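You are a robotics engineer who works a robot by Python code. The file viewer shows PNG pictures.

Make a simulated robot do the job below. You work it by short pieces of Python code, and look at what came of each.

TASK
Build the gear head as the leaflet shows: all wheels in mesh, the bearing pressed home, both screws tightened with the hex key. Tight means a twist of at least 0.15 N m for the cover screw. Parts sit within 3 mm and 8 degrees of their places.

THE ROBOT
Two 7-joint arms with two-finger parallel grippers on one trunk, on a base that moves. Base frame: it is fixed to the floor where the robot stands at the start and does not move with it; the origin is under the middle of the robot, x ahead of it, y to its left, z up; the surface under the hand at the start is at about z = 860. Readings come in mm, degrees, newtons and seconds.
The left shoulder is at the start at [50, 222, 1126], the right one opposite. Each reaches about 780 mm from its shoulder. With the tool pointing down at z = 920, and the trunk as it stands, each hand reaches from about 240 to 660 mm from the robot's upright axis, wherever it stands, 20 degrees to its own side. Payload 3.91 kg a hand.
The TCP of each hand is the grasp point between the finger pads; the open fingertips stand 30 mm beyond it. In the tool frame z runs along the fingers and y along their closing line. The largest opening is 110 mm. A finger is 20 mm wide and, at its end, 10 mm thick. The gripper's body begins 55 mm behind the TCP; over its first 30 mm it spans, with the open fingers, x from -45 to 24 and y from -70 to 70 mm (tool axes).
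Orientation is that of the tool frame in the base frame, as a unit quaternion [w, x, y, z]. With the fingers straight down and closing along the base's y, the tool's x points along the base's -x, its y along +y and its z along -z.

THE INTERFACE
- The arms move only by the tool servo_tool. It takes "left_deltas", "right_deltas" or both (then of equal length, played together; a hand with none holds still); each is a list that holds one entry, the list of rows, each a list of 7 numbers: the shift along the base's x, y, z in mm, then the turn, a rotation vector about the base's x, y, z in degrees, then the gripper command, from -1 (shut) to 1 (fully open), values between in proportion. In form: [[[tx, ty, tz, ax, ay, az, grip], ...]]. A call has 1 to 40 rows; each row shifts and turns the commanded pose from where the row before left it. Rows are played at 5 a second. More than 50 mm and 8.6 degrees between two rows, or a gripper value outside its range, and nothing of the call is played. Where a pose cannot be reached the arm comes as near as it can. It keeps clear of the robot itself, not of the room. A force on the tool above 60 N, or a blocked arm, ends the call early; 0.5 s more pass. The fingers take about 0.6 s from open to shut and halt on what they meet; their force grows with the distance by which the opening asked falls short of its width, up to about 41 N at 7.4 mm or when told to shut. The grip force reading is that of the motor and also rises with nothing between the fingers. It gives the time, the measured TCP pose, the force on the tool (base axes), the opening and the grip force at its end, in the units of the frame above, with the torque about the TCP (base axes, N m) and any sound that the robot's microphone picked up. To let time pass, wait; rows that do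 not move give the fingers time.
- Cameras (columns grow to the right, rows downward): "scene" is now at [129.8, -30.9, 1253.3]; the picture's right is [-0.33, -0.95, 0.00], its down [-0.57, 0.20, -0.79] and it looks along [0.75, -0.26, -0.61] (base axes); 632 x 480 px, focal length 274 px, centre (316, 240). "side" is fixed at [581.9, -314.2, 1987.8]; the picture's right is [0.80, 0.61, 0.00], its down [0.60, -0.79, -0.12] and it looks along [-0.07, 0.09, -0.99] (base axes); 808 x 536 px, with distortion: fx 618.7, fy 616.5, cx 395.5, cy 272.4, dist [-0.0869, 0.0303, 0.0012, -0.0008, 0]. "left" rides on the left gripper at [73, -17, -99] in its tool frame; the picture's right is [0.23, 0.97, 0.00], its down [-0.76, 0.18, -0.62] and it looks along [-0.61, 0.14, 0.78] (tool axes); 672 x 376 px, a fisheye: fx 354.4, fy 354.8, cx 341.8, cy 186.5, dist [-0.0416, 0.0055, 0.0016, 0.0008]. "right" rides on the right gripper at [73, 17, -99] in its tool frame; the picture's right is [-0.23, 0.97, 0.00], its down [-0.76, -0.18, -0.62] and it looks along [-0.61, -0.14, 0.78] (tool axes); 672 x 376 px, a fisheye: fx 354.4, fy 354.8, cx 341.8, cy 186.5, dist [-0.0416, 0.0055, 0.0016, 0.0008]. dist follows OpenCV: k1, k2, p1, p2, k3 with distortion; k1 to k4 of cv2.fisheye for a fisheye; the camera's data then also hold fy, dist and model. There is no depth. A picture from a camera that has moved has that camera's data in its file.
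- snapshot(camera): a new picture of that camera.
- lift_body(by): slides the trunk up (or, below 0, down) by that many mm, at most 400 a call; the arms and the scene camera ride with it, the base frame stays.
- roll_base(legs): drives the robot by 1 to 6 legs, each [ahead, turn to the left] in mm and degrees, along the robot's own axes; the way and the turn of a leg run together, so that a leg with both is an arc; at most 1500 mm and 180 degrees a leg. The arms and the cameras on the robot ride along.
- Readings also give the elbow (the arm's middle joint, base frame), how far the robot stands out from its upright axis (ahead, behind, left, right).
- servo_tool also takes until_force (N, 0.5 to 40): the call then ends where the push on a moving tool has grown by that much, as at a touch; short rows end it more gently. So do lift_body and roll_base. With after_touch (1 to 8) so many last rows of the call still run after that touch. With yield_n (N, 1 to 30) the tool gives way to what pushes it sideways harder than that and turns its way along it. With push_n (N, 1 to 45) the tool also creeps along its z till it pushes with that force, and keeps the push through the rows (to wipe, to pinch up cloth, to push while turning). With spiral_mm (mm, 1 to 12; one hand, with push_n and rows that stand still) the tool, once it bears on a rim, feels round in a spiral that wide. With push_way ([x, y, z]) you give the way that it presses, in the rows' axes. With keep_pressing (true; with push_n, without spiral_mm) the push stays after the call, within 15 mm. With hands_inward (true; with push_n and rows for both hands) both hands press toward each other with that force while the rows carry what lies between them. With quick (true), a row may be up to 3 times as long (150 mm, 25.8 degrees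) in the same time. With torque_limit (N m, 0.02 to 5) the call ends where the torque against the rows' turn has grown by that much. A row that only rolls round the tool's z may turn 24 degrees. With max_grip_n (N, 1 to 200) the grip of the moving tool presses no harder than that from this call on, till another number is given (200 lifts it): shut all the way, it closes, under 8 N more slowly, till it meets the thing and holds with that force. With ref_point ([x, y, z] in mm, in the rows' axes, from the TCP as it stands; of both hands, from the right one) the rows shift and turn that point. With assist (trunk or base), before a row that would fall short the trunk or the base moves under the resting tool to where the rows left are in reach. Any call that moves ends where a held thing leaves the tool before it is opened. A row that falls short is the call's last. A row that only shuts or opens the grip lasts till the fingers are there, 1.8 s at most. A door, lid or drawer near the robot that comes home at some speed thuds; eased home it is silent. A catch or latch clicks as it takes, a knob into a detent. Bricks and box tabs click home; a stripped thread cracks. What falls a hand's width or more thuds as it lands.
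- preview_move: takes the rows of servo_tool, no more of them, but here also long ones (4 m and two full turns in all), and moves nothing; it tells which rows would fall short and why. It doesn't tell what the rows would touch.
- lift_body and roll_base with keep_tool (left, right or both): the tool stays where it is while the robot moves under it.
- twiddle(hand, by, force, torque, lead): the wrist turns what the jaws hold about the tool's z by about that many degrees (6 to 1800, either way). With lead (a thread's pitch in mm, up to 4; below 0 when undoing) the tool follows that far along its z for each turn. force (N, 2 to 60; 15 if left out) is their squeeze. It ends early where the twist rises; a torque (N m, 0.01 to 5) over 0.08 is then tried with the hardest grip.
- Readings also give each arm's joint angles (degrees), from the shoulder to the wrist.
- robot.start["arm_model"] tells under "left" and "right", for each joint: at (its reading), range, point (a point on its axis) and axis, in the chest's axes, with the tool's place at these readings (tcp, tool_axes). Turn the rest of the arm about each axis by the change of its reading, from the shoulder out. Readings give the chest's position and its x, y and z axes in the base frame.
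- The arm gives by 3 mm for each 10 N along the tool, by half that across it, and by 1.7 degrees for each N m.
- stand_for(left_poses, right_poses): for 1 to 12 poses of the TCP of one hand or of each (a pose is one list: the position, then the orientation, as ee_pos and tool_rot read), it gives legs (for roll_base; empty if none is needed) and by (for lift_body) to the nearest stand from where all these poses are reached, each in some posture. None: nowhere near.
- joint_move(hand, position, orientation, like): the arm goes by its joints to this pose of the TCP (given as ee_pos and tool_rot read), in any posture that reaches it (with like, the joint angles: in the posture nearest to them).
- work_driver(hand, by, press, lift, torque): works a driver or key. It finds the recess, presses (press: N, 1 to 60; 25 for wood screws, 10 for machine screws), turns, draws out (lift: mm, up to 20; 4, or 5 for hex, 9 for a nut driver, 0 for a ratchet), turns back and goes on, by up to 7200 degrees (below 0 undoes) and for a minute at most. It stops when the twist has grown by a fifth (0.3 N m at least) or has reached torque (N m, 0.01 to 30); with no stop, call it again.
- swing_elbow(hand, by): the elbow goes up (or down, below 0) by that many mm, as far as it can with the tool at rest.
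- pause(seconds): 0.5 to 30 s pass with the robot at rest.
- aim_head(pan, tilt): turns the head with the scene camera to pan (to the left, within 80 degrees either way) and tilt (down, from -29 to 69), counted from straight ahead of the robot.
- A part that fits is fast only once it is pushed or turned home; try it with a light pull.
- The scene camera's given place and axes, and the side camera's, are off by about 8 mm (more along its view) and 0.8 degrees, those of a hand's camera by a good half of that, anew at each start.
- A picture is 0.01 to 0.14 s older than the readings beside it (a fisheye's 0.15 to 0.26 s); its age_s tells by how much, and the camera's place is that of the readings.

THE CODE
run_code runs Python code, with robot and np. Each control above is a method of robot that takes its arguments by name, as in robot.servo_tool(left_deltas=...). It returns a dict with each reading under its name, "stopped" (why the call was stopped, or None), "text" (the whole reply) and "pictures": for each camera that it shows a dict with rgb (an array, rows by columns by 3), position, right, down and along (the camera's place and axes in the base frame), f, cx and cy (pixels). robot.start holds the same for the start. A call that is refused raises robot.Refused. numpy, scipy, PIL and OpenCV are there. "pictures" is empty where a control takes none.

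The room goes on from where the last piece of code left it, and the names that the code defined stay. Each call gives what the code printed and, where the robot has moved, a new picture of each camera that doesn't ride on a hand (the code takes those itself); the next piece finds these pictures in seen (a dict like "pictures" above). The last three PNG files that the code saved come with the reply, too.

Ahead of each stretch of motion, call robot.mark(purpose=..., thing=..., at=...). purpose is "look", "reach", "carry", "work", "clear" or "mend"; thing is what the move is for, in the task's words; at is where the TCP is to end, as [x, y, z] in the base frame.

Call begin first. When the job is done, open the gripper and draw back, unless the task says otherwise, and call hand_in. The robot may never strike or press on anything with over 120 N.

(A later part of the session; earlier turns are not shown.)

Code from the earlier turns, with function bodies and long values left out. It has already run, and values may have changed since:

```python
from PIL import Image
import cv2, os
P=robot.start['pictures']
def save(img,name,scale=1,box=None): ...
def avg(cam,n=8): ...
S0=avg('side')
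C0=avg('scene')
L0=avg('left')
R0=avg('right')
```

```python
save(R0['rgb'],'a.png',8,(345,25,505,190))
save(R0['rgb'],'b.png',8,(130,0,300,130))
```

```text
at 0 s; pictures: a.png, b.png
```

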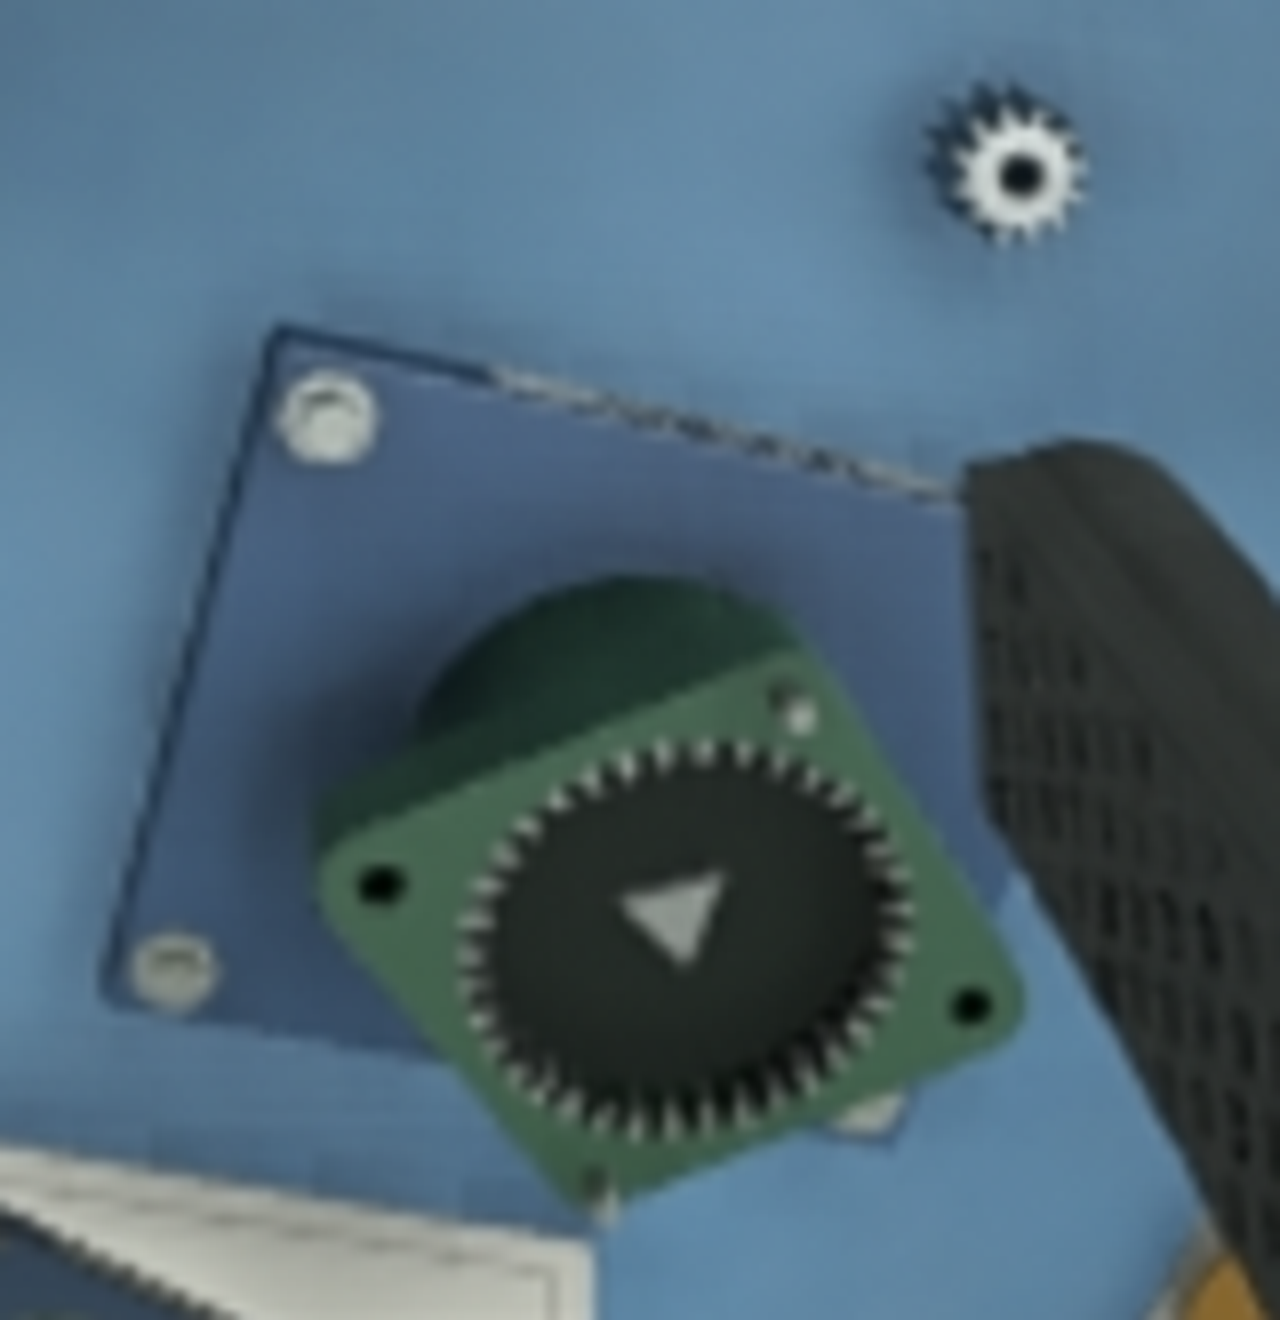

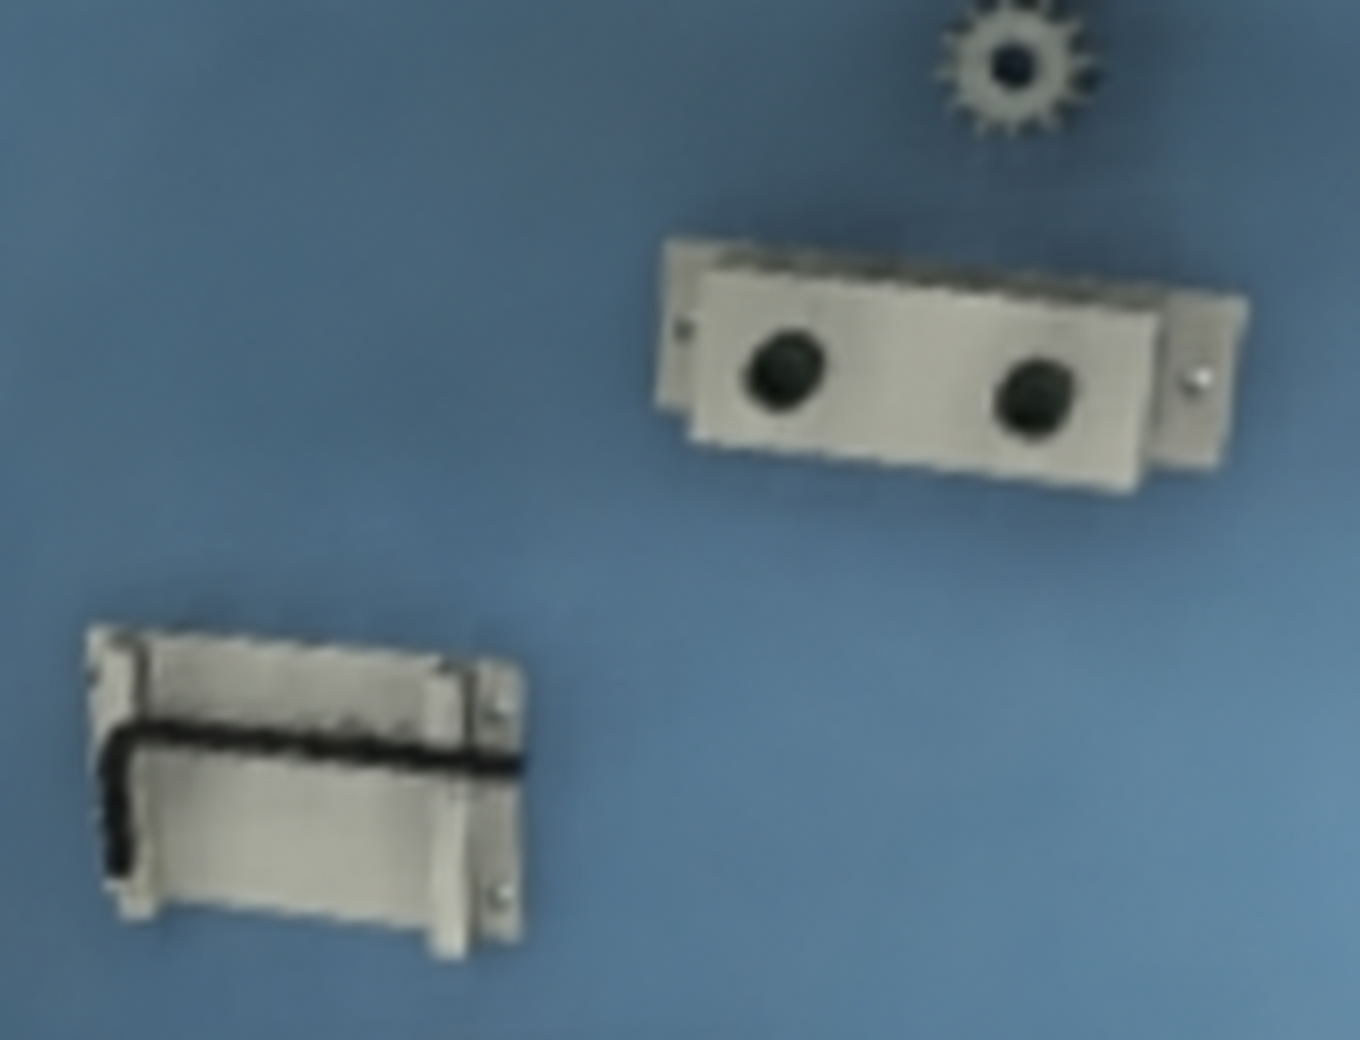

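```python
from scipy.spatial.transform import Rotation as Rot
from scipy.optimize import least_squares
np.set_printoptions(precision=2,suppress=True,linewidth=160)
CORR={k:np.zeros(6) for k in ['side','scene','left','right']}
def camRT(p,corr=None):
    R=np.array([p['right'],p['down'],p['along']]).T
    u,s,vt=np.linalg.svd(R); R=u@vt
    t=np.array(p['position'],float)
    c=CORR[p['cam']] if corr is None else corr
    return R@Rot.from_rotvec(np.radians(c[3:])).as_matrix(), t+R@c[:3]
def proj(p,X,corr=None):
    R,t=camRT(p,corr); X=np.asarray(X,float)
    Y=(X-t)@R
    fx=p['f']; fy=p.get('fy',fx); m=p.get('model')
    if m=='fisheye':
        r=np.hypot(Y[...,0],Y[...,1])+1e-12; th=np.arctan2(r,Y[...,2]); k=p['dist']
        d=th*(1+k[0]*th**2+k[1]*th**4+k[2]*th**6+k[3]*th**8)
        a=Y[...,0]*d/r; b=Y[...,1]*d/r
    else:
        a=Y[...,0]/Y[...,2]; b=Y[...,1]/Y[...,2]
        if m=='radial':
            k1,k2,p1,p2,k3=p['dist']; r2=a*a+b*b; g=1+k1*r2+k2*r2**2+k3*r2**3
            a,b=a*g+2*p1*a*b+p2*(r2+2*a*a), b*g+p1*(r2+2*b*b)+2*p2*a*b
    return np.stack([fx*a+p['cx'],fy*b+p['cy']],-1)
def ray(p,uv,corr=None):
    R,t=camRT(p,corr); fx=p['f']; fy=p.get('fy',fx); m=p.get('model')
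    K=np.array([[fx,0,p['cx']],[0,fy,p['cy']],[0,0,1.]]); q=np.array(uv,float).reshape(-1,1,2)
    if m=='fisheye': n=cv2.fisheye.undistortPoints(q,K,np.array(p['dist']))
    elif m=='radial': n=cv2.undistortPoints(q,K,np.array(p['dist']))
    else: n=cv2.undistortPoints(q,K,None)
    n=n.reshape(-1,2); d=np.c_[n,np.ones(len(n))]@R.T; d/=np.linalg.norm(d,axis=1)[:,None]
    return t,(d[0] if np.ndim(uv)==1 else d)
def onz(p,uv,z):
    t,d=ray(p,uv); return t+d*((z-t[2])/d[...,2])[...,None]
def Z(o,s): return lambda X,Y: (o[0]+X/s-.5,o[1]+Y/s-.5)
S0['cam']='side';C0['cam']='scene';L0['cam']='left';R0['cam']='right'
V={'S0':S0,'C0':C0,'L0':L0,'R0':R0}
OBS=[]
def add(v,z,**kw):
    for k,xy in kw.items(): OBS.append((v,k,np.array(z(*xy[:2])),xy[2] if len(xy)>2 else 0.4))
add('S0',Z((340,190),5),pA=(257,133),bFL=(456,260),bFR=(105,449),bBR=(258,729),dN=(293,347),dF=(436,601),hL=(502,401),hR=(223,552),
 t1=(363,449,.7),t2=(334,497,.7),t3=(388,497,.7),bear=(1093,106),wash=(956,446),cN=(819,195),cL=(922,244),cR=(828,306),sun=(1262,407),
 vN=(1188,676),vL=(1387,678),vR=(1211,878),vC=(1313,779))
add('S0',Z((180,270),7),pB=(510,184),s1=(643,349),s2=(493,431),kt=(483,821,.7),ks=(217,1103,.7),k1=(447,810),k2=(520,949),q1=(742,307))
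add('C0',Z((175,175),7),pA=(940,871),bFL=(825,657,.7),bFR=(1340,696,.7),dN=(1090,483),dF=(1109,279),hL=(909,385),hR=(1291,408),
 t3=(1080,404,.7),t2=(1141,429,.7),t1=(1075,450,.7),bear=(125,466),wash=(535,342),cN=(437,484),cL=(397,415),cR=(531,413),sun=(292,198),
 vN=(532,197),vL=(408,147),vR=(650,122),vC=(522,85))
add('C0',Z((430,235),10),pB=(486,740),s1=(325,465,.7),s2=(572,485,.7),kt=(632,240,.7),ks=(1012,168,.7),k1=(676,301),k2=(597,180),q1=(155,534))
add('L0',Z((60,0),5),bFL=(737,285),dN=(322,254),dF=(207,620),hL=(469,553),hR=(99,324),t2=(265,392,.7),t1=(335,388,.7),t3=(305,460,.7),bear=(1411,968),wash=(904,964),cN=(1080,745,.7),cL=(1090,885,1),sun=(1113,1268,.7),vN=(850,1212))
add('R0',Z((345,25),8),pA=(1020,176),bFR=(328,418),bBR=(175,970),dN=(799,716),dF=(606,1208,.7),hL=(970,1005),hR=(381,885),t1=(727,872,.7),t2=(618,902,.7),t3=(686,970,.7))
add('R0',Z((130,0),8),pB=(1014,66),s1=(1033,401),s2=(782,374),kt=(525,766,.7),ks=(120,878,.7),k1=(500,711),k2=(503,895),q1=(1199,379))
PR={}  # point priors name:(xyz,sigma)
def tri(name):
    A=np.zeros((3,3));b=np.zeros(3)
    for v,k,uv,s in OBS:
        if k==name:
            t,d=ray(V[v],uv); M=np.eye(3)-np.outer(d,d); A+=M;b+=M@t
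    return np.linalg.solve(A,b)
def BA(extra=None,verbose=True):
    global PT
    from collections import Counter
    cnt=Counter(o[1] for o in OBS); names=[k for k in cnt if cnt[k]>1]
    cams=list(CORR)
    x0=np.r_[np.concatenate([CORR[c] for c in cams]),np.concatenate([tri(n) for n in names])]
    idx={n:i for i,n in enumerate(names)}
    byv={}
    for v,k,uv,s in OBS:
        if k in idx: byv.setdefault(v,[]).append((idx[k],uv,s))
    def f(x):
        C={c:x[6*i:6*i+6] for i,c in enumerate(cams)}; X=x[24:].reshape(-1,3); r=[]
        for v,l in byv.items():
            q=proj(V[v],X[[a[0] for a in l]],C[V[v]['cam']])
            r.append(((q-np.array([a[1] for a in l]))/np.array([a[2] for a in l])[:,None]).ravel())
        for c in cams:
            sg=np.array([5,5,8,.5,.5,.5])*(1 if c in('side','scene') else .55)
            r.append(C[c]/sg)
        for n,(xyz,sg) in PR.items():
            if n in idx: r.append((X[idx[n]]-xyz)/sg)
        if extra: r.append(extra(C,{n:X[i] for n,i in idx.items()}))
        return np.concatenate(r)
    s=least_squares(f,x0,loss='soft_l1',f_scale=2)
    for i,c in enumerate(cams): CORR[c]=s.x[6*i:6*i+6]
    X=s.x[24:].reshape(-1,3); PT={n:X[i] for n,i in idx.items()}
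    cov=np.linalg.inv(s.jac.T@s.jac); sd=np.sqrt(np.diag(cov))
    if verbose:
        print('rms',np.sqrt(np.mean(s.fun**2)),'max',np.abs(s.fun).max())
        for i,c in enumerate(cams): print(c,CORR[c],sd[6*i:6*i+6])
        for n,i in idx.items(): print(n,X[i],sd[24+3*i:27+3*i])
    return s
BA();
```

```text
rms 0.36090776536858604 max 1.1224869743677601
side [-1.36  0.32 -1.46  0.38 -0.1   0.47] [3.94 4.13 6.44 0.25 0.23 0.2 ]
scene [ 2.58  0.5  -5.58 -0.48  0.42 -0.38] [2.49 3.16 3.11 0.28 0.22 0.21]
left [ 0.79 -1.13 -1.8  -0.16  0.06 -0.04] [2.29 2.15 3.22 0.23 0.23 0.2 ]
right [ 0.97  1.74  4.87 -0.15 -0.03  0.  ] [2.26 2.24 3.15 0.24 0.21 0.19]
pA [ 425.15 -126.39  880.29] [3.03 2.31 5.07]
bFL [ 511.71 -119.8   876.7 ] [3.38 2.35 5.22]
bFR [ 451.08 -252.48  876.9 ] [3.16 2.53 5.21]
bBR [ 556.14 -300.17  875.95] [3.7  2.8  5.36]
dN [ 488.91 -189.44  941.44] [3.14 2.27 4.47]
dF [ 579.59 -230.57  940.58] [3.65 2.45 4.58]
hL [ 557.04 -160.29  932.49] [3.51 2.3  4.61]
hR [ 511.5  -260.03  933.05] [3.29 2.49 4.58]
t1 [ 528.09 -200.63  920.68] [3.43 2.41 4.79]
t2 [ 530.17 -220.43  921.39] [3.45 2.46 4.79]
t3 [ 545.56 -209.37  922.34] [3.53 2.44 4.79]
bear [665.46  67.99 877.74] [4.49 3.11 5.43]
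wash [697.81 -66.13 875.68] [4.64 2.61 5.39]
cN [603.51 -25.12 894.78] [3.95 2.59 5.11]
cL [643.75 -17.33 894.14] [4.23 2.68 5.18]
cR [629.48 -56.95 895.54] [4.12 2.56 5.15]
sun [775.11   5.21 903.79] [5.22 2.93 5.31]
vN [816.27 -82.   866.32] [5.64 2.79 5.69]
vL [876.54 -38.17 864.66] [6.21 3.06 6.08]
vR [ 865.17 -137.31  865.87] [6.09 2.89 6.05]
vC [869.24 -89.29 888.5 ] [6.07 2.91 5.82]
pB [ 313.1  -393.52  880.29] [2.91 3.21 5.14]
s1 [ 368.4  -405.92  887.97] [2.98 3.29 5.19]
s2 [ 350.43 -445.69  887.72] [2.99 3.57 5.22]
kt [ 407.63 -526.57  876.04] [3.29 4.32 5.57]
ks [ 398.78 -622.96  878.22] [3.4  5.11 5.66]
k1 [ 397.36 -531.77  867.17] [3.22 4.26 5.44]
k2 [ 433.99 -548.48  866.18] [3.35 4.41 5.48]
q1 [ 378.02 -383.39  866.85] [3.02 3.18 5.29]
at 0 s; pictures: none, as the robot has not moved
```

```python
zs=lambda X,Y:(807-(268+X/5-.5),535-(Y/5-.5))
add('S0',zs,lTL=(57,553),lBL=(421,1008),lBR=(1441,449),pC=(127,345))
add('C0',Z((315,90),6),lTL=(76,53),lBR=(1083,885),lTR=(1196,86))
for n in ['lTL','lBR']: print(n,tri(n))
print('lBL',onz(S0,zs(421,1008),865),'pC',onz(S0,zs(127,345),880))
print('lTR',onz(C0,Z((315,90),6)(1196,86),tri('lTL')[2]))
for uv in [(127,329),(587,84),(750,353)]: print('table',onz(S0,uv,863))
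for uv in [(607,74),(765,339)]: print('table2',onz(S0,uv,863))
for uv in [(365,115),(305,185)]: print('wheel',onz(S0,uv,80))
for uv in [(198,447),(448,477),(165,443)]: print('leg',onz(C0,uv,0))
for uv in [(500,440),(480,380)]: print('wall',onz(C0,uv,0))
def q2R(q): return Rot.from_quat([q[1],q[2],q[3],q[0]]).as_matrix()
def R2q(R):
    q=Rot.from_matrix(R).as_quat(); return [q[3],q[0],q[1],q[2]]
from PIL import ImageDraw
def overlay(p,lines,name,scale=2,box=None,gamma=1,dots=()):
    img=p['rgb']
    if gamma!=1: img=(255*(img/255.)**gamma).astype(np.uint8)
    im=Image.fromarray(img); box=box or (0,0,im.width,im.height)
    im=im.crop(box); im=im.resize((int(im.width*scale),int(im.height*scale)),Image.LANCZOS); d=ImageDraw.Draw(im)
    for L in lines:
        q=(proj(p,np.array(L))+.5-np.array(box[:2]))*scale
        d.line([tuple(a) for a in q],fill=(255,0,0),width=1)
    for X in dots:
        q=(proj(p,np.array(X))+.5-np.array(box[:2]))*scale
        d.ellipse([q[0]-2,q[1]-2,q[0]+2,q[1]+2],fill=(255,0,255))
    im.save(name)
def fingerlines(pos,R,op):
    L=[]
    for s in(-1,1):
        y=s*op/2
        L.append([pos+R@np.array(a) for a in[(10,y,-40),(10,y,30),(-10,y,30),(-10,y,-40)]])
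        L.append([pos+R@np.array(a) for a in[(10,y,30),(10,y+10*s,30),(10,y+10*s,0)]])
    return L
st=robot.start
for h,p in(('left',L0),('right',R0)):
    p['tcp']=np.array(st[h+'_ee_pos']);p['R']=q2R(st[h+'_tool_rot']);p['op']=st[h+'_opening']
    print(h,(p['position']-p['tcp'])@p['R'])
    overlay(p,fingerlines(p['tcp'],p['R'],110),h+'.png',3,(60,50,620,310),gamma=.7)
```

```text
lTL [ 786.87 -289.92 1124.69]
lBR [ 474.53 -608.19  865.54]
lBL [ 647.51 -228.42  865.  ] pC [ 867.74 -355.61  880.  ]
lTR [ 613.88 -672.15 1124.69]
table [ 159.93 -583.77  863.  ]
table [569.   316.41 863.  ]
table [1109.89   70.42  863.  ]
table2 [588.77 358.16 863.  ]
table2 [1119.31  109.58  863.  ]
wheel [ 44.01 228.8   80.  ]
wheel [ 32.87 -71.98  80.  ]
leg [584.09 267.71   0.  ]
leg [ 203.94 -568.24    0.  ]
leg [638.06 386.11   0.  ]
wall [ 228.81 -835.6     0.  ]
wall [ 434.82 -939.46    0.  ]
left [ 73.5  -17.61 -96.64]
right [ 75.8  17.2 -99. ]
at 0 s; pictures: left.png, right.png
```

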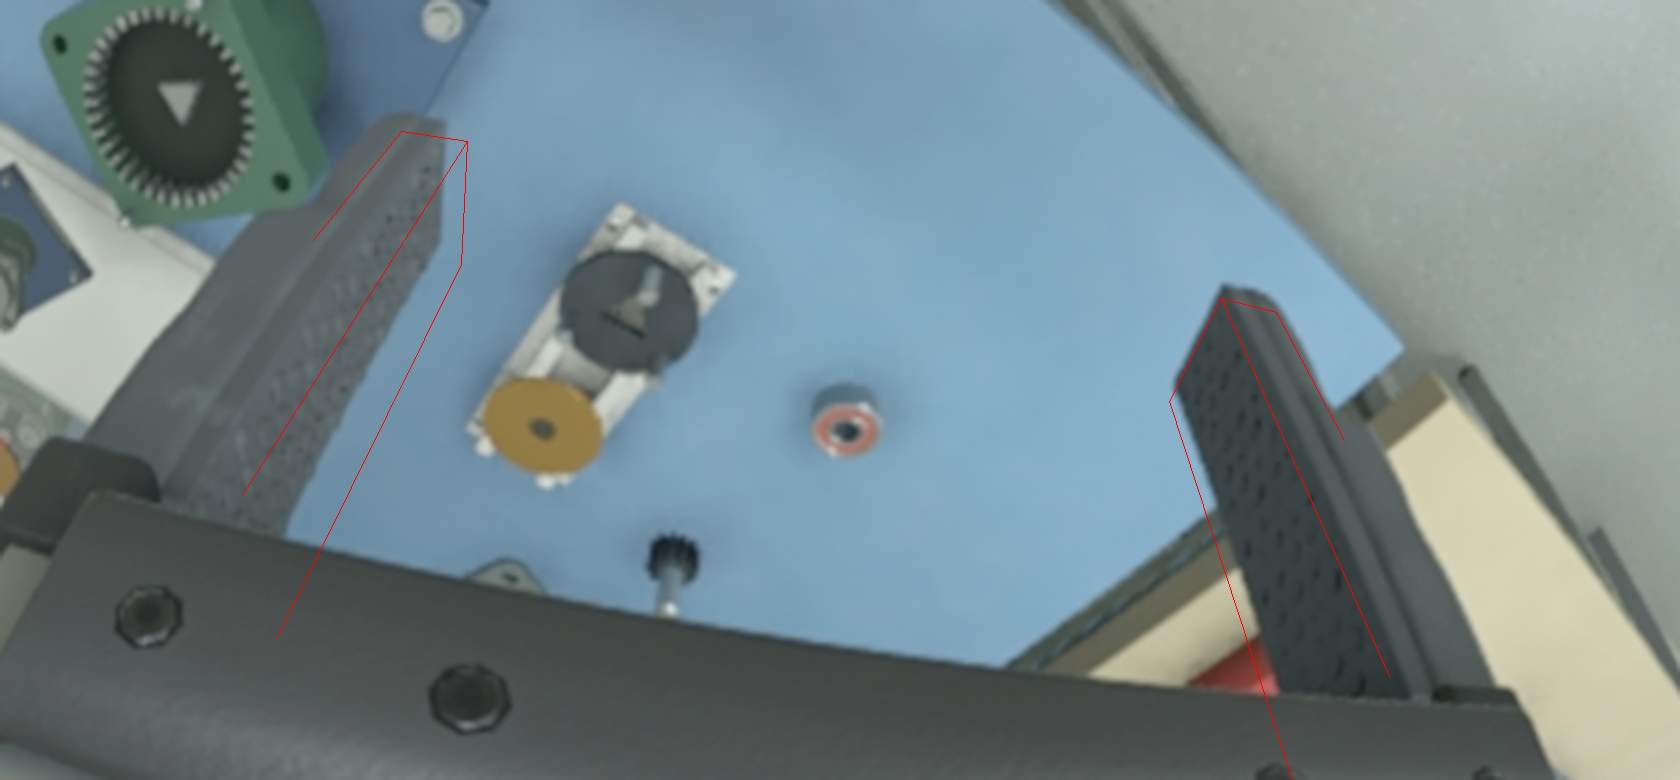

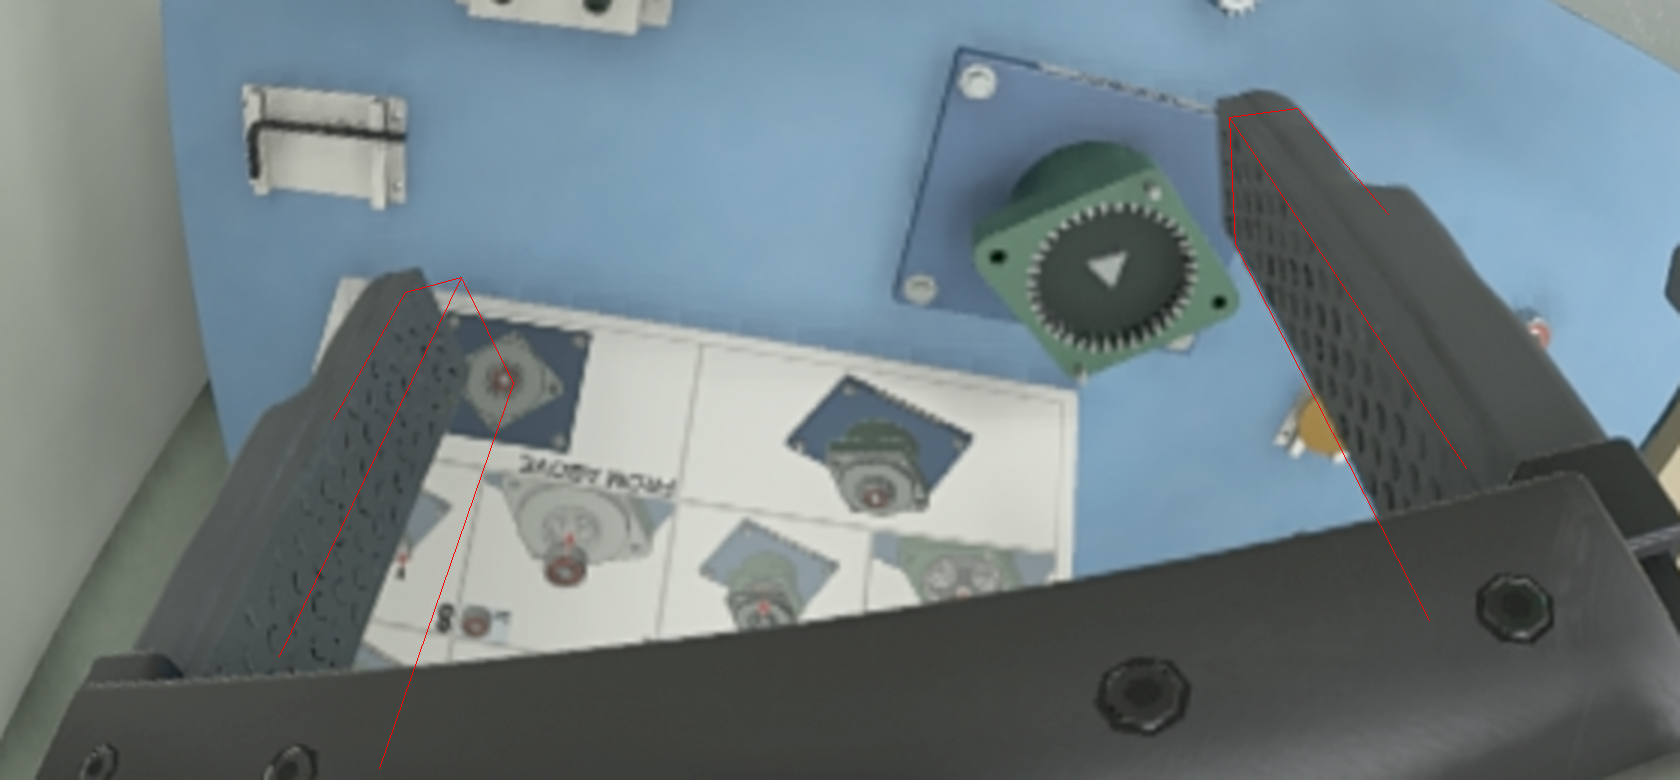

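```python
zf=Z((60,50),3)
FOBS=[('L0',(10,-1),zf(445,122)),('L0',(-10,-1),zf(440,240)),('L0',(10,1),zf(1226,284)),('L0',(-10,1),zf(1174,385)),
('R0',(10,-1),zf(420,268)),('R0',(10,1),zf(1217,102)),('R0',(-10,1),zf(1224,228))]
def fing(C,X):
    r=[]
    for v,(x,s),uv in FOBS:
        p=V[v]; q=proj(p,p['tcp']+p['R']@np.array([x,s*p['op']/2,30]),C[p['cam']]); r.append((q-uv)/1.0)
    return np.concatenate(r)
s=BA(fing); print(fing(CORR,PT))
ang=np.radians(-24.44); U=np.array([np.cos(ang),np.sin(ang),0]); W=np.array([-np.sin(ang),np.cos(ang),0]); EZ=np.array([0,0,1.])
def uvz(u,v,z): return u*U+v*W+z*EZ
def touv(X): return np.array([X@U,X@W,X[2]])
lines=[[(x,y,860) for y in np.linspace(-300,300,13)] for x in (0,100,150,200)]+[[(x,y,860) for x in np.linspace(0,200,5)] for y in (-200,-100,0,100,200)]
overlay(S0,lines,'a.png',3,(0,0,520,330),gamma=.8,dots=[(50,-222,1126),(130,-31,1253),(0,0,1126)])
def Rdown(yaw,tilt=0):
    # yaw: heading of tool -x ; tilt>0: fingers lean toward that heading
    return Rot.from_euler('z',yaw,degrees=True).as_matrix()@Rot.from_euler('y',-tilt,degrees=True).as_matrix()@np.diag([-1,1,-1.])
def pose(p,R): return [float(a) for a in list(p)+list(R2q(R))]
for tl in (0,15,30,45):
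    try: print(tl,robot.stand_for(left_poses=[pose((868,-355,900),Rdown(-50,tl))])['text'])
    except Exception as e: print(e)
print(robot.stand_for(left_poses=[pose((869,-89,905),Rdown(-25,0)),pose((534,-210,960),Rdown(-25,0))])['text'])
```

```text
rms 0.4530303058586326 max 2.491053989779805
side [-0.1   0.51  3.1   0.33  0.14  0.42] [3.25 3.84 3.9  0.22 0.18 0.15]
scene [-0.51  0.99  0.09 -0.43  0.29 -0.35] [1.53 2.5  1.2  0.27 0.16 0.16]
left [ 1.89  0.57  3.8  -0.27  0.13 -0.05] [0.69 0.64 0.59 0.22 0.22 0.14]
right [ 4.85  2.22 10.96 -0.24  0.02  0.  ] [0.59 0.54 0.68 0.18 0.19 0.14]
pA [ 430.4  -123.65  877.23] [1.2  1.04 2.51]
bFL [ 516.78 -116.94  873.74] [1.39 0.99 2.57]
bFR [ 456.35 -249.46  873.84] [1.31 1.17 2.67]
bBR [ 561.27 -296.99  872.94] [1.71 1.39 2.91]
dN [ 493.87 -186.58  938.42] [1.17 0.94 1.88]
dF [ 584.46 -227.56  937.65] [1.58 1.14 2.12]
hL [ 561.93 -157.42  929.55] [1.44 0.97 2.07]
hR [ 516.49 -257.    930.04] [1.35 1.11 2.07]
t1 [ 533.06 -197.7   917.7 ] [1.51 1.14 2.34]
t2 [ 535.14 -217.46  918.41] [1.54 1.19 2.35]
t3 [ 550.51 -206.41  919.39] [1.59 1.17 2.36]
bear [670.37  70.88 875.08] [2.24 1.54 2.8 ]
wash [702.73 -63.14 873.01] [2.31 1.21 2.77]
cN [608.42 -22.29 892.01] [1.83 1.16 2.55]
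cL [648.63 -14.46 891.43] [2.04 1.27 2.63]
cR [634.38 -54.06 892.79] [1.97 1.23 2.63]
sun [779.9    8.2  901.26] [2.7  1.48 2.78]
vN [821.2  -78.88 863.77] [2.98 1.42 3.1 ]
vL [881.53 -34.95 862.11] [3.33 1.65 3.51]
vR [ 870.15 -134.07  863.22] [3.24 1.54 3.5 ]
vC [874.13 -86.11 885.9 ] [3.23 1.57 3.34]
pB [ 318.74 -390.25  877.04] [1.21 1.62 2.62]
s1 [ 373.93 -402.59  884.74] [1.24 1.68 2.74]
s2 [ 356.02 -442.27  884.43] [1.28 1.9  2.79]
kt [ 413.19 -522.95  872.74] [1.63 2.54 3.13]
ks [ 404.43 -619.11  874.84] [1.76 3.08 3.16]
k1 [ 402.97 -528.14  863.87] [1.49 2.39 2.79]
k2 [ 439.53 -544.81  862.91] [1.59 2.48 2.8 ]
q1 [ 383.55 -380.11  863.67] [1.27 1.61 2.69]
lTL [ 790.97 -286.88 1121.61] [2.45 1.53 2.04]
lBR [ 480.06 -604.33  862.24] [1.8  2.78 3.05]
[ 0.27 -1.26  0.19  1.91 -0.07 -1.13 -0.44  1.04  0.52  0.04 -0.21 -1.19  0.06  1.16]
0 legs: [[0.0, -26.6], [167.7, 0.0], [0.0, -63.4]]
by: 0.0
15 legs: [[0.0, -26.6], [167.7, 0.0], [0.0, -63.4]]
by: 0.0
30 legs: [[0.0, -26.6], [167.7, 0.0], [0.0, -63.4]]
by: 0.0
45 legs: [[0.0, -45.0], [212.1, 0.0], [0.0, -15.0]]
by: 0.0
legs: [[0.0, 18.4], [237.2, 0.0], [0.0, -78.4]]
by: 0.0
at 0 s; pictures: scene, side, a.png
```

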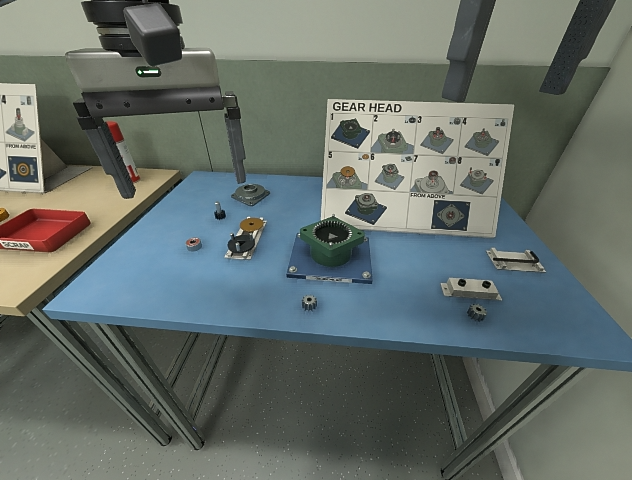

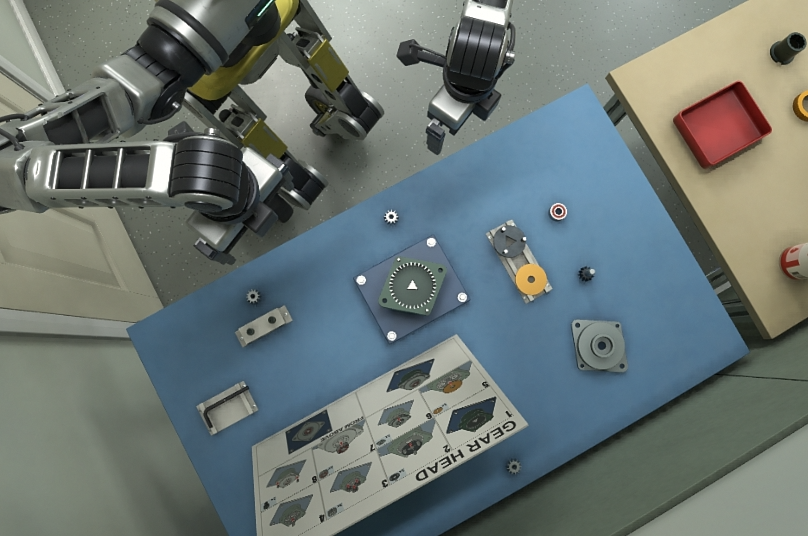

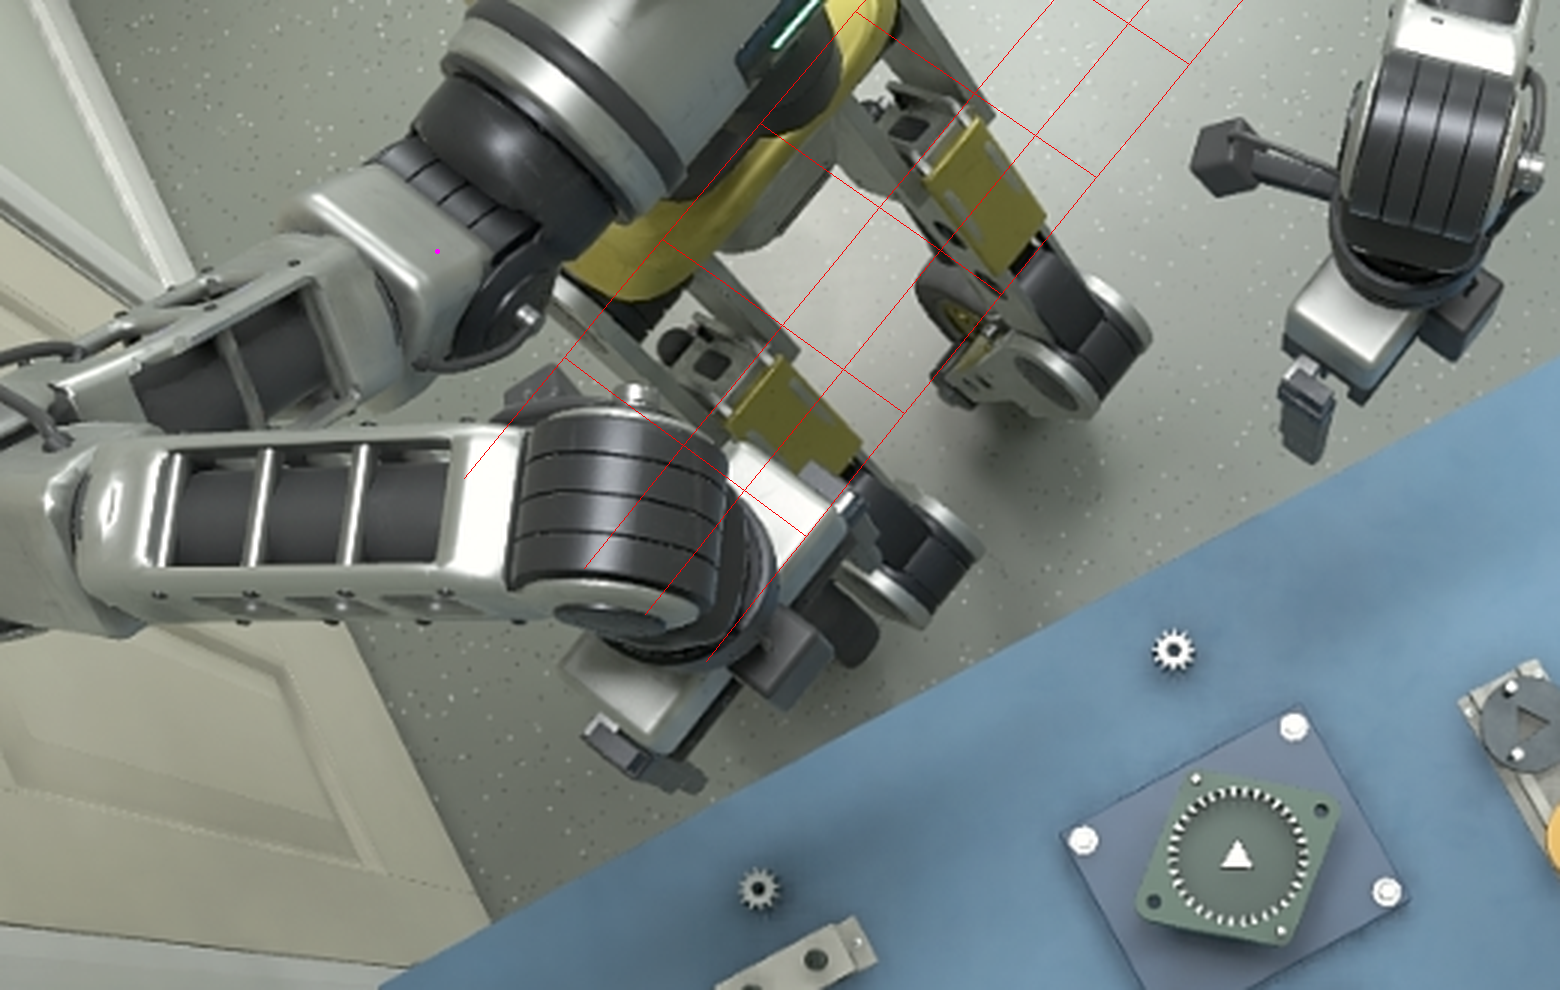

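```python
AM=robot.start['arm_model']
def fk(h,q):
    m=AM[h]; R=np.eye(3); t=np.zeros(3); pts=[]
    for i in range(7):
        p=np.array(m['point'][i]); a=np.array(m['axis'][i]); a=a/np.linalg.norm(a)
        pts.append(R@p+t)
        Ri=Rot.from_rotvec(a*np.radians(q[i]-m['at'][i])).as_matrix()
        t=t+R@(p-Ri@p); R=R@Ri
    return R@np.array(m['tcp'])+t, R@np.array(m['tool_axes']).T, np.array(pts)
def Rz(a): return Rot.from_euler('z',a,degrees=True).as_matrix()
def ik(h,pos,R,chest,head,q0):
    Rc=Rz(head); p=Rc.T@(np.array(pos)-chest); Rt=Rc.T@R; rg=np.array(AM[h]['range'])
    q0=np.clip(q0,rg[:,0]+3.1,rg[:,1]-3.1)
    def f(q):
        a,b,_=fk(h,q); return np.r_[a-p,Rot.from_matrix(b@Rt.T).as_rotvec()*300,(q-q0)*0.01]
    s=least_squares(f,q0,bounds=(rg[:,0]+3,rg[:,1]-3))
    return s.x,np.linalg.norm(s.fun[:6]),fk(h,s.x)[2]@Rc.T+chest
chest=uvz(215,100,1126); head=-49.4; print(chest)
for h,n,p,R in [('left','carrier',(641,-34,917),Rdown(-20)),('left','carrier up',(641,-34,1000),Rdown(-20)),('left','house',(546,-217,960),Rdown(-55)),('left','house up',(546,-217,1050),Rdown(-55)),
 ('left','pC',np.array([872,-352,875])-30*Rdown(-80,30)[:,2],Rdown(-80,30)),('left','pC25',np.array([872,-352,875])-30*Rdown(-80,25)[:,2],Rdown(-80,25)),('left','sun',(780,8,915),Rdown(-30)),('left','bear',(670,71,897),Rdown(-30)),('left','cover',(874,-86,908),Rdown(-30)),
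 ('right','pA',(430,-124,902),Rdown(-30)),('right','pB',(319,-390,902),Rdown(-40)),('right','house',(539,-207,960),Rdown(-30)),('right','s',(356,-442,910),Rdown(-30)),('right','key',(400,-560,895),Rdown(-114)),('right','key',(400,-560,895),Rdown(66))]:
    q,e,pts=ik(h,p,R,chest,head,np.array(AM[h]['at']))
    print(h,n,q.round(0),round(e,1),'elbow',touv(pts[3]).round(0),'wrist',touv(pts[5]).round(0))
for n in PT: print(n,touv(PT[n]).round(1),end='; ')
print(touv(onz(S0,zs(127,345),877)),onz(S0,zs(127,345),877))
```

```text
[ 237.11    2.09 1126.  ]
left carrier [ 87.  81. -91. 138.  86. -87.  86.] 0.0 elbow [ 537.  516. 1122.] wrist [ 598.  234. 1107.]
left carrier up [  97.   80.  -81.  136.  102. -100.   87.] 0.0 elbow [ 541.  512. 1137.] wrist [ 598.  234. 1190.]
left house [ 88.  34. -83. 116.  91. -96.  76.] 0.0 elbow [ 651.  308. 1119.] wrist [ 587.   28. 1150.]
left house up [  97.   32.  -75.  112.  103. -105.   77.] 0.0 elbow [ 649.  299. 1162.] wrist [ 587.   28. 1240.]
left pC [ 79.  33. -78.  50.  87. -59. -17.] 0.0 elbow [ 647.  305. 1079.] wrist [ 877.  131. 1065.]
left pC25 [ 81.  29. -80.  43.  88. -64. -19.] 0.0 elbow [ 650.  281. 1087.] wrist [ 887.  117. 1074.]
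left sun [ 88.  88. -92. 113.  88. -86.  44.] 0.0 elbow [ 506.  537. 1124.] wrist [ 707.  330. 1105.]
left bear [ 89. 108. -99. 140.  82. -83.  52.] 0.0 elbow [ 412.  573. 1125.] wrist [ 581.  342. 1087.]
left cover [ 84.  64. -87.  79.  88. -87.  34.] 0.0 elbow [ 597.  452. 1112.] wrist [ 831.  283. 1098.]
right pA [ -63.  144.   67.  141.  -80.   56. -101.] 159.8 elbow [ 305. -364. 1233.] wrist [ 399. -109. 1136.]
right pB [ -52.  140.   37.  125.  -78.   53. -121.] 0.0 elbow [ 268. -369. 1261.] wrist [ 452. -223. 1092.]
right house [ -63.  144.   72.  126.  -74.   61. -114.] 171.8 elbow [ 305. -363. 1235.] wrist [ 464. -130. 1174.]
right s [ -55.  144.   39.  111.  -70.   56. -144.] 0.0 elbow [ 289. -361. 1256.] wrist [ 507. -255. 1100.]
right key [-63. 144.  41.  86. -63.  59. -82.] 31.3 elbow [ 304. -368. 1225.] wrist [ 562. -347. 1097.]
right key [ -52.  144.    4.  104. -161.   -9. -164.] 176.4 elbow [ 276. -365. 1260.] wrist [ 432. -388. 1018.]
pA [443.   65.5 877.2]; bFL [518.9 107.3 873.7]; bFR [518.7 -38.3 873.8]; bBR [633.9 -38.2 872.9]; dN [526.8  34.5 938.4]; dF [626.2  34.6 937.7]; hL [576.7  89.2 929.5]; hR [576.5 -20.3 930. ]; t1 [567.1  40.6 917.7]; t2 [577.2  23.4 918.4]; t3 [586.6  39.9 919.4]; bear [581.  341.9 875.1]; wash [665.9 233.3 873. ]; cN [563.1 231.4 892. ]; cL [596.5 255.2 891.4]; cR [599.9 213.2 892.8]; sun [706.6 330.1 901.3]; vN [780.2 268.  863.8]; vL [817.  332.9 862.1]; vR [847.6 238.  863.2]; vC [831.4 283.3 885.9]; pB [ 451.6 -223.4  877. ]; s1 [ 507.  -211.8  884.7]; s2 [ 507.1 -255.3  884.4]; kt [ 592.5 -305.1  872.7]; ks [ 624.3 -396.3  874.8]; k1 [ 585.4 -314.1  863.9]; k2 [ 625.6 -314.1  862.9]; q1 [ 506.5 -187.4  863.7]; lTL [ 838.8   66.1 1121.6]; lBR [ 687.1 -351.6  862.2]; [940.27  40.3  877.  ] [ 872.7  -352.34  877.  ]
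at 0 s; pictures: none, as the robot has not moved
```

```python
ST=dict(robot.start)
def upd(r,show=True,h=None):
    ST.update({k:v for k,v in r.items() if k not in('pictures',)})
    if show:
        t=r['text']
        keep=[l for l in t.split('\n') if not any(l.startswith(a) for a in ('stands out','chest axes','head pan','trunk travel')) and 'elbow:' not in l and not (h and l.startswith({'left':'right_','right':'left_'}[h]))]
        print(' | '.join(keep))
    return r
robot.mark(purpose='reach',thing='planet carrier',at=[540,-330,1138])
r=upd(robot.roll_base(legs=[[225,0],[0,-49.4]]))
print(r['text'])
robot.mark(purpose='look',thing='gear head housing',at=[float(a) for a in ST['left_ee_pos']])
r=upd(robot.aim_head(pan=18,tilt=52))
```

```text
clock: 4.1 | left_ee_pos: [531.0, -334.4, 1138.0] | left_tool_rot: [0.001, 0.422, 0.907, 0.0] | left_wrist_force: [-0.4, -0.2, 0.2] | left_wrist_torque: [-0.01, -0.03, 0.01] | left_opening: 110.0 | left_gripper_force: 0.1 | left_joint angles: [106.9, 10.3, -74.8, 73.4, 101.7, -111.7, 67.7] | right_ee_pos: [224.9, -445.8, 1238.5] | right_tool_rot: [0.0, 0.423, 0.906, 0.0] | right_wrist_force: [-0.1, 0.0, -0.2] | right_wrist_torque: [-0.02, 0.0, 0.0] | right_opening: 109.9 | right_gripper_force: 0.1 | right_joint angles: [-10.2, 134.1, 41.2, 95.5, -42.3, 105.4, -147.0] | robot x, y, heading: [229.4, 0.2, -49.9] | chest position: [229.2, -0.3, 1125.5]
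clock: 4.1
left_ee_pos: [531.0, -334.4, 1138.0]
left_tool_rot: [0.001, 0.422, 0.907, 0.0]
left_wrist_force: [-0.4, -0.2, 0.2]
left_wrist_torque: [-0.01, -0.03, 0.01]
left_opening: 110.0
left_gripper_force: 0.1
left_joint angles: [106.9, 10.3, -74.8, 73.4, 101.7, -111.7, 67.7]
left_elbow: [638.0, -89.5, 1218.4]
right_ee_pos: [224.9, -445.8, 1238.5]
right_tool_rot: [0.0, 0.423, 0.906, 0.0]
right_wrist_force: [-0.1, 0.0, -0.2]
right_wrist_torque: [-0.02, 0.0, 0.0]
right_opening: 109.9
right_gripper_force: 0.1
right_joint angles: [-10.2, 134.1, 41.2, 95.5, -42.3, 105.4, -147.0]
right_elbow: [-32.3, -354.2, 1337.6]
trunk travel left (down, up): [-368.0, 115.0]
robot x, y, heading: [229.4, 0.2, -49.9]
stands out: [496.0, 293.0, 325.0, 501.0]
chest position: [229.2, -0.3, 1125.5]
chest axes: [[0.6425, -0.7663, 0.0], [0.7663, 0.6425, -0.0002], [0.0002, 0.0001, 1.0]]
head pan, tilt: [-19.0, 37.4]
clock: 5.5 | left_ee_pos: [530.7, -334.7, 1138.0] | left_tool_rot: [0.0, 0.422, 0.906, 0.0] | left_wrist_force: [-0.2, 0.8, 0.4] | left_wrist_torque: [-0.01, -0.03, 0.01] | left_opening: 110.0 | left_gripper_force: 0.1 | left_joint angles: [106.9, 10.3, -74.8, 73.4, 101.7, -111.7, 67.7] | right_ee_pos: [224.5, -445.9, 1238.5] | right_tool_rot: [0.001, 0.423, 0.906, 0.0] | right_wrist_force: [-0.8, 0.7, -1.1] | right_wrist_torque: [0.0, 0.04, 0.01] | right_opening: 109.9 | right_gripper_force: 0.1 | right_joint angles: [-10.2, 134.1, 41.2, 95.5, -42.3, 105.4, -147.0] | robot x, y, heading: [229.4, 0.1, -49.9] | chest position: [229.0, -0.4, 1125.5]
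at 6 s; pictures: scene, side
```

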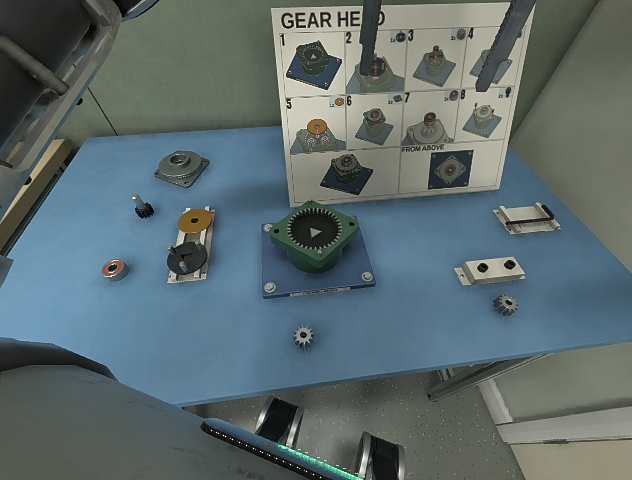

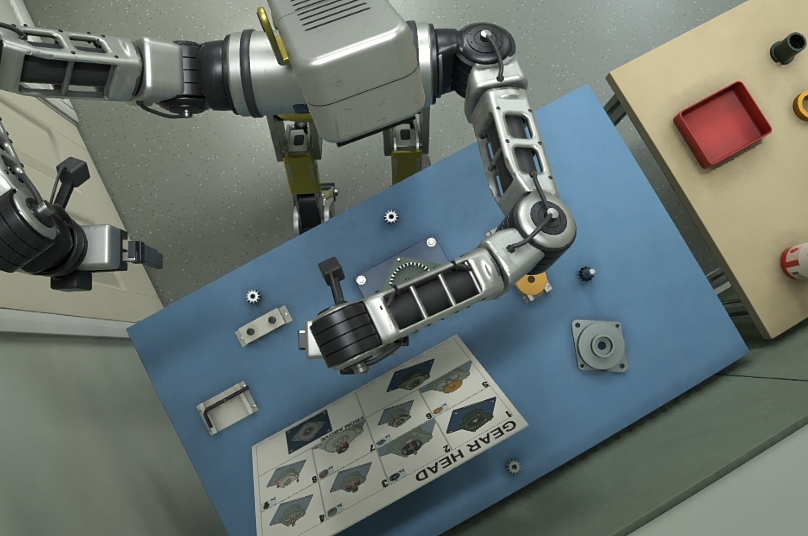

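```python
def snap(cam,name=None,n=6):
    ims=[];ps=[]
    for i in range(n):
        r=robot.snapshot(camera=cam); p=r['pictures'][cam]; ims.append(p['rgb'].astype(float)); ps.append(p['position'])
    p=dict(p); p['rgb']=np.clip(np.mean(ims,0)+.5,0,255).astype(np.uint8); p['cam']=cam; p['spread']=np.ptp(ps,axis=0)
    if cam in('left','right'):
        p['tcp']=np.array(ST[cam+'_ee_pos']);p['R']=q2R(ST[cam+'_tool_rot']);p['op']=ST[cam+'_opening']
    if name: V[name]=p
    return p
C1=snap('scene','C1');L1=snap('left','L1');R1=snap('right','R1')
for p in (L0,L1,R0,R1): print(p.get('spread'),(p['position']-p['tcp'])@p['R'],(p['along']@p['R']).round(4)*100,(p['right']@p['R']).round(4)*100)
print(robot.snapshot(camera='left').keys())
save(C1['rgb'],'a.png',5.5,(265,0,545,215))
save(C1['rgb'],'b.png',5,(90,140,390,360))
save(L1['rgb'],'c.png',2)
```

```text
None [ 73.5  -17.61 -96.64] [-60.67  14.05  78.24] [22.85 97.36  0.22]
[0. 0. 0.] [ 73.81 -17.25 -98.9 ] [-60.63  14.12  78.26] [22.66 97.4  -0.02]
None [ 75.8  17.2 -99. ] [-60.62 -14.23  78.24] [-22.78  97.37   0.06]
[0. 0. 0.] [ 74.1   15.59 -96.62] [-60.48 -14.15  78.37] [-22.77  97.37   0.02]
dict_keys(['stopped', 'text', 'taken', 'pictures'])
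at 6 s; pictures: a.png, b.png, c.png
```

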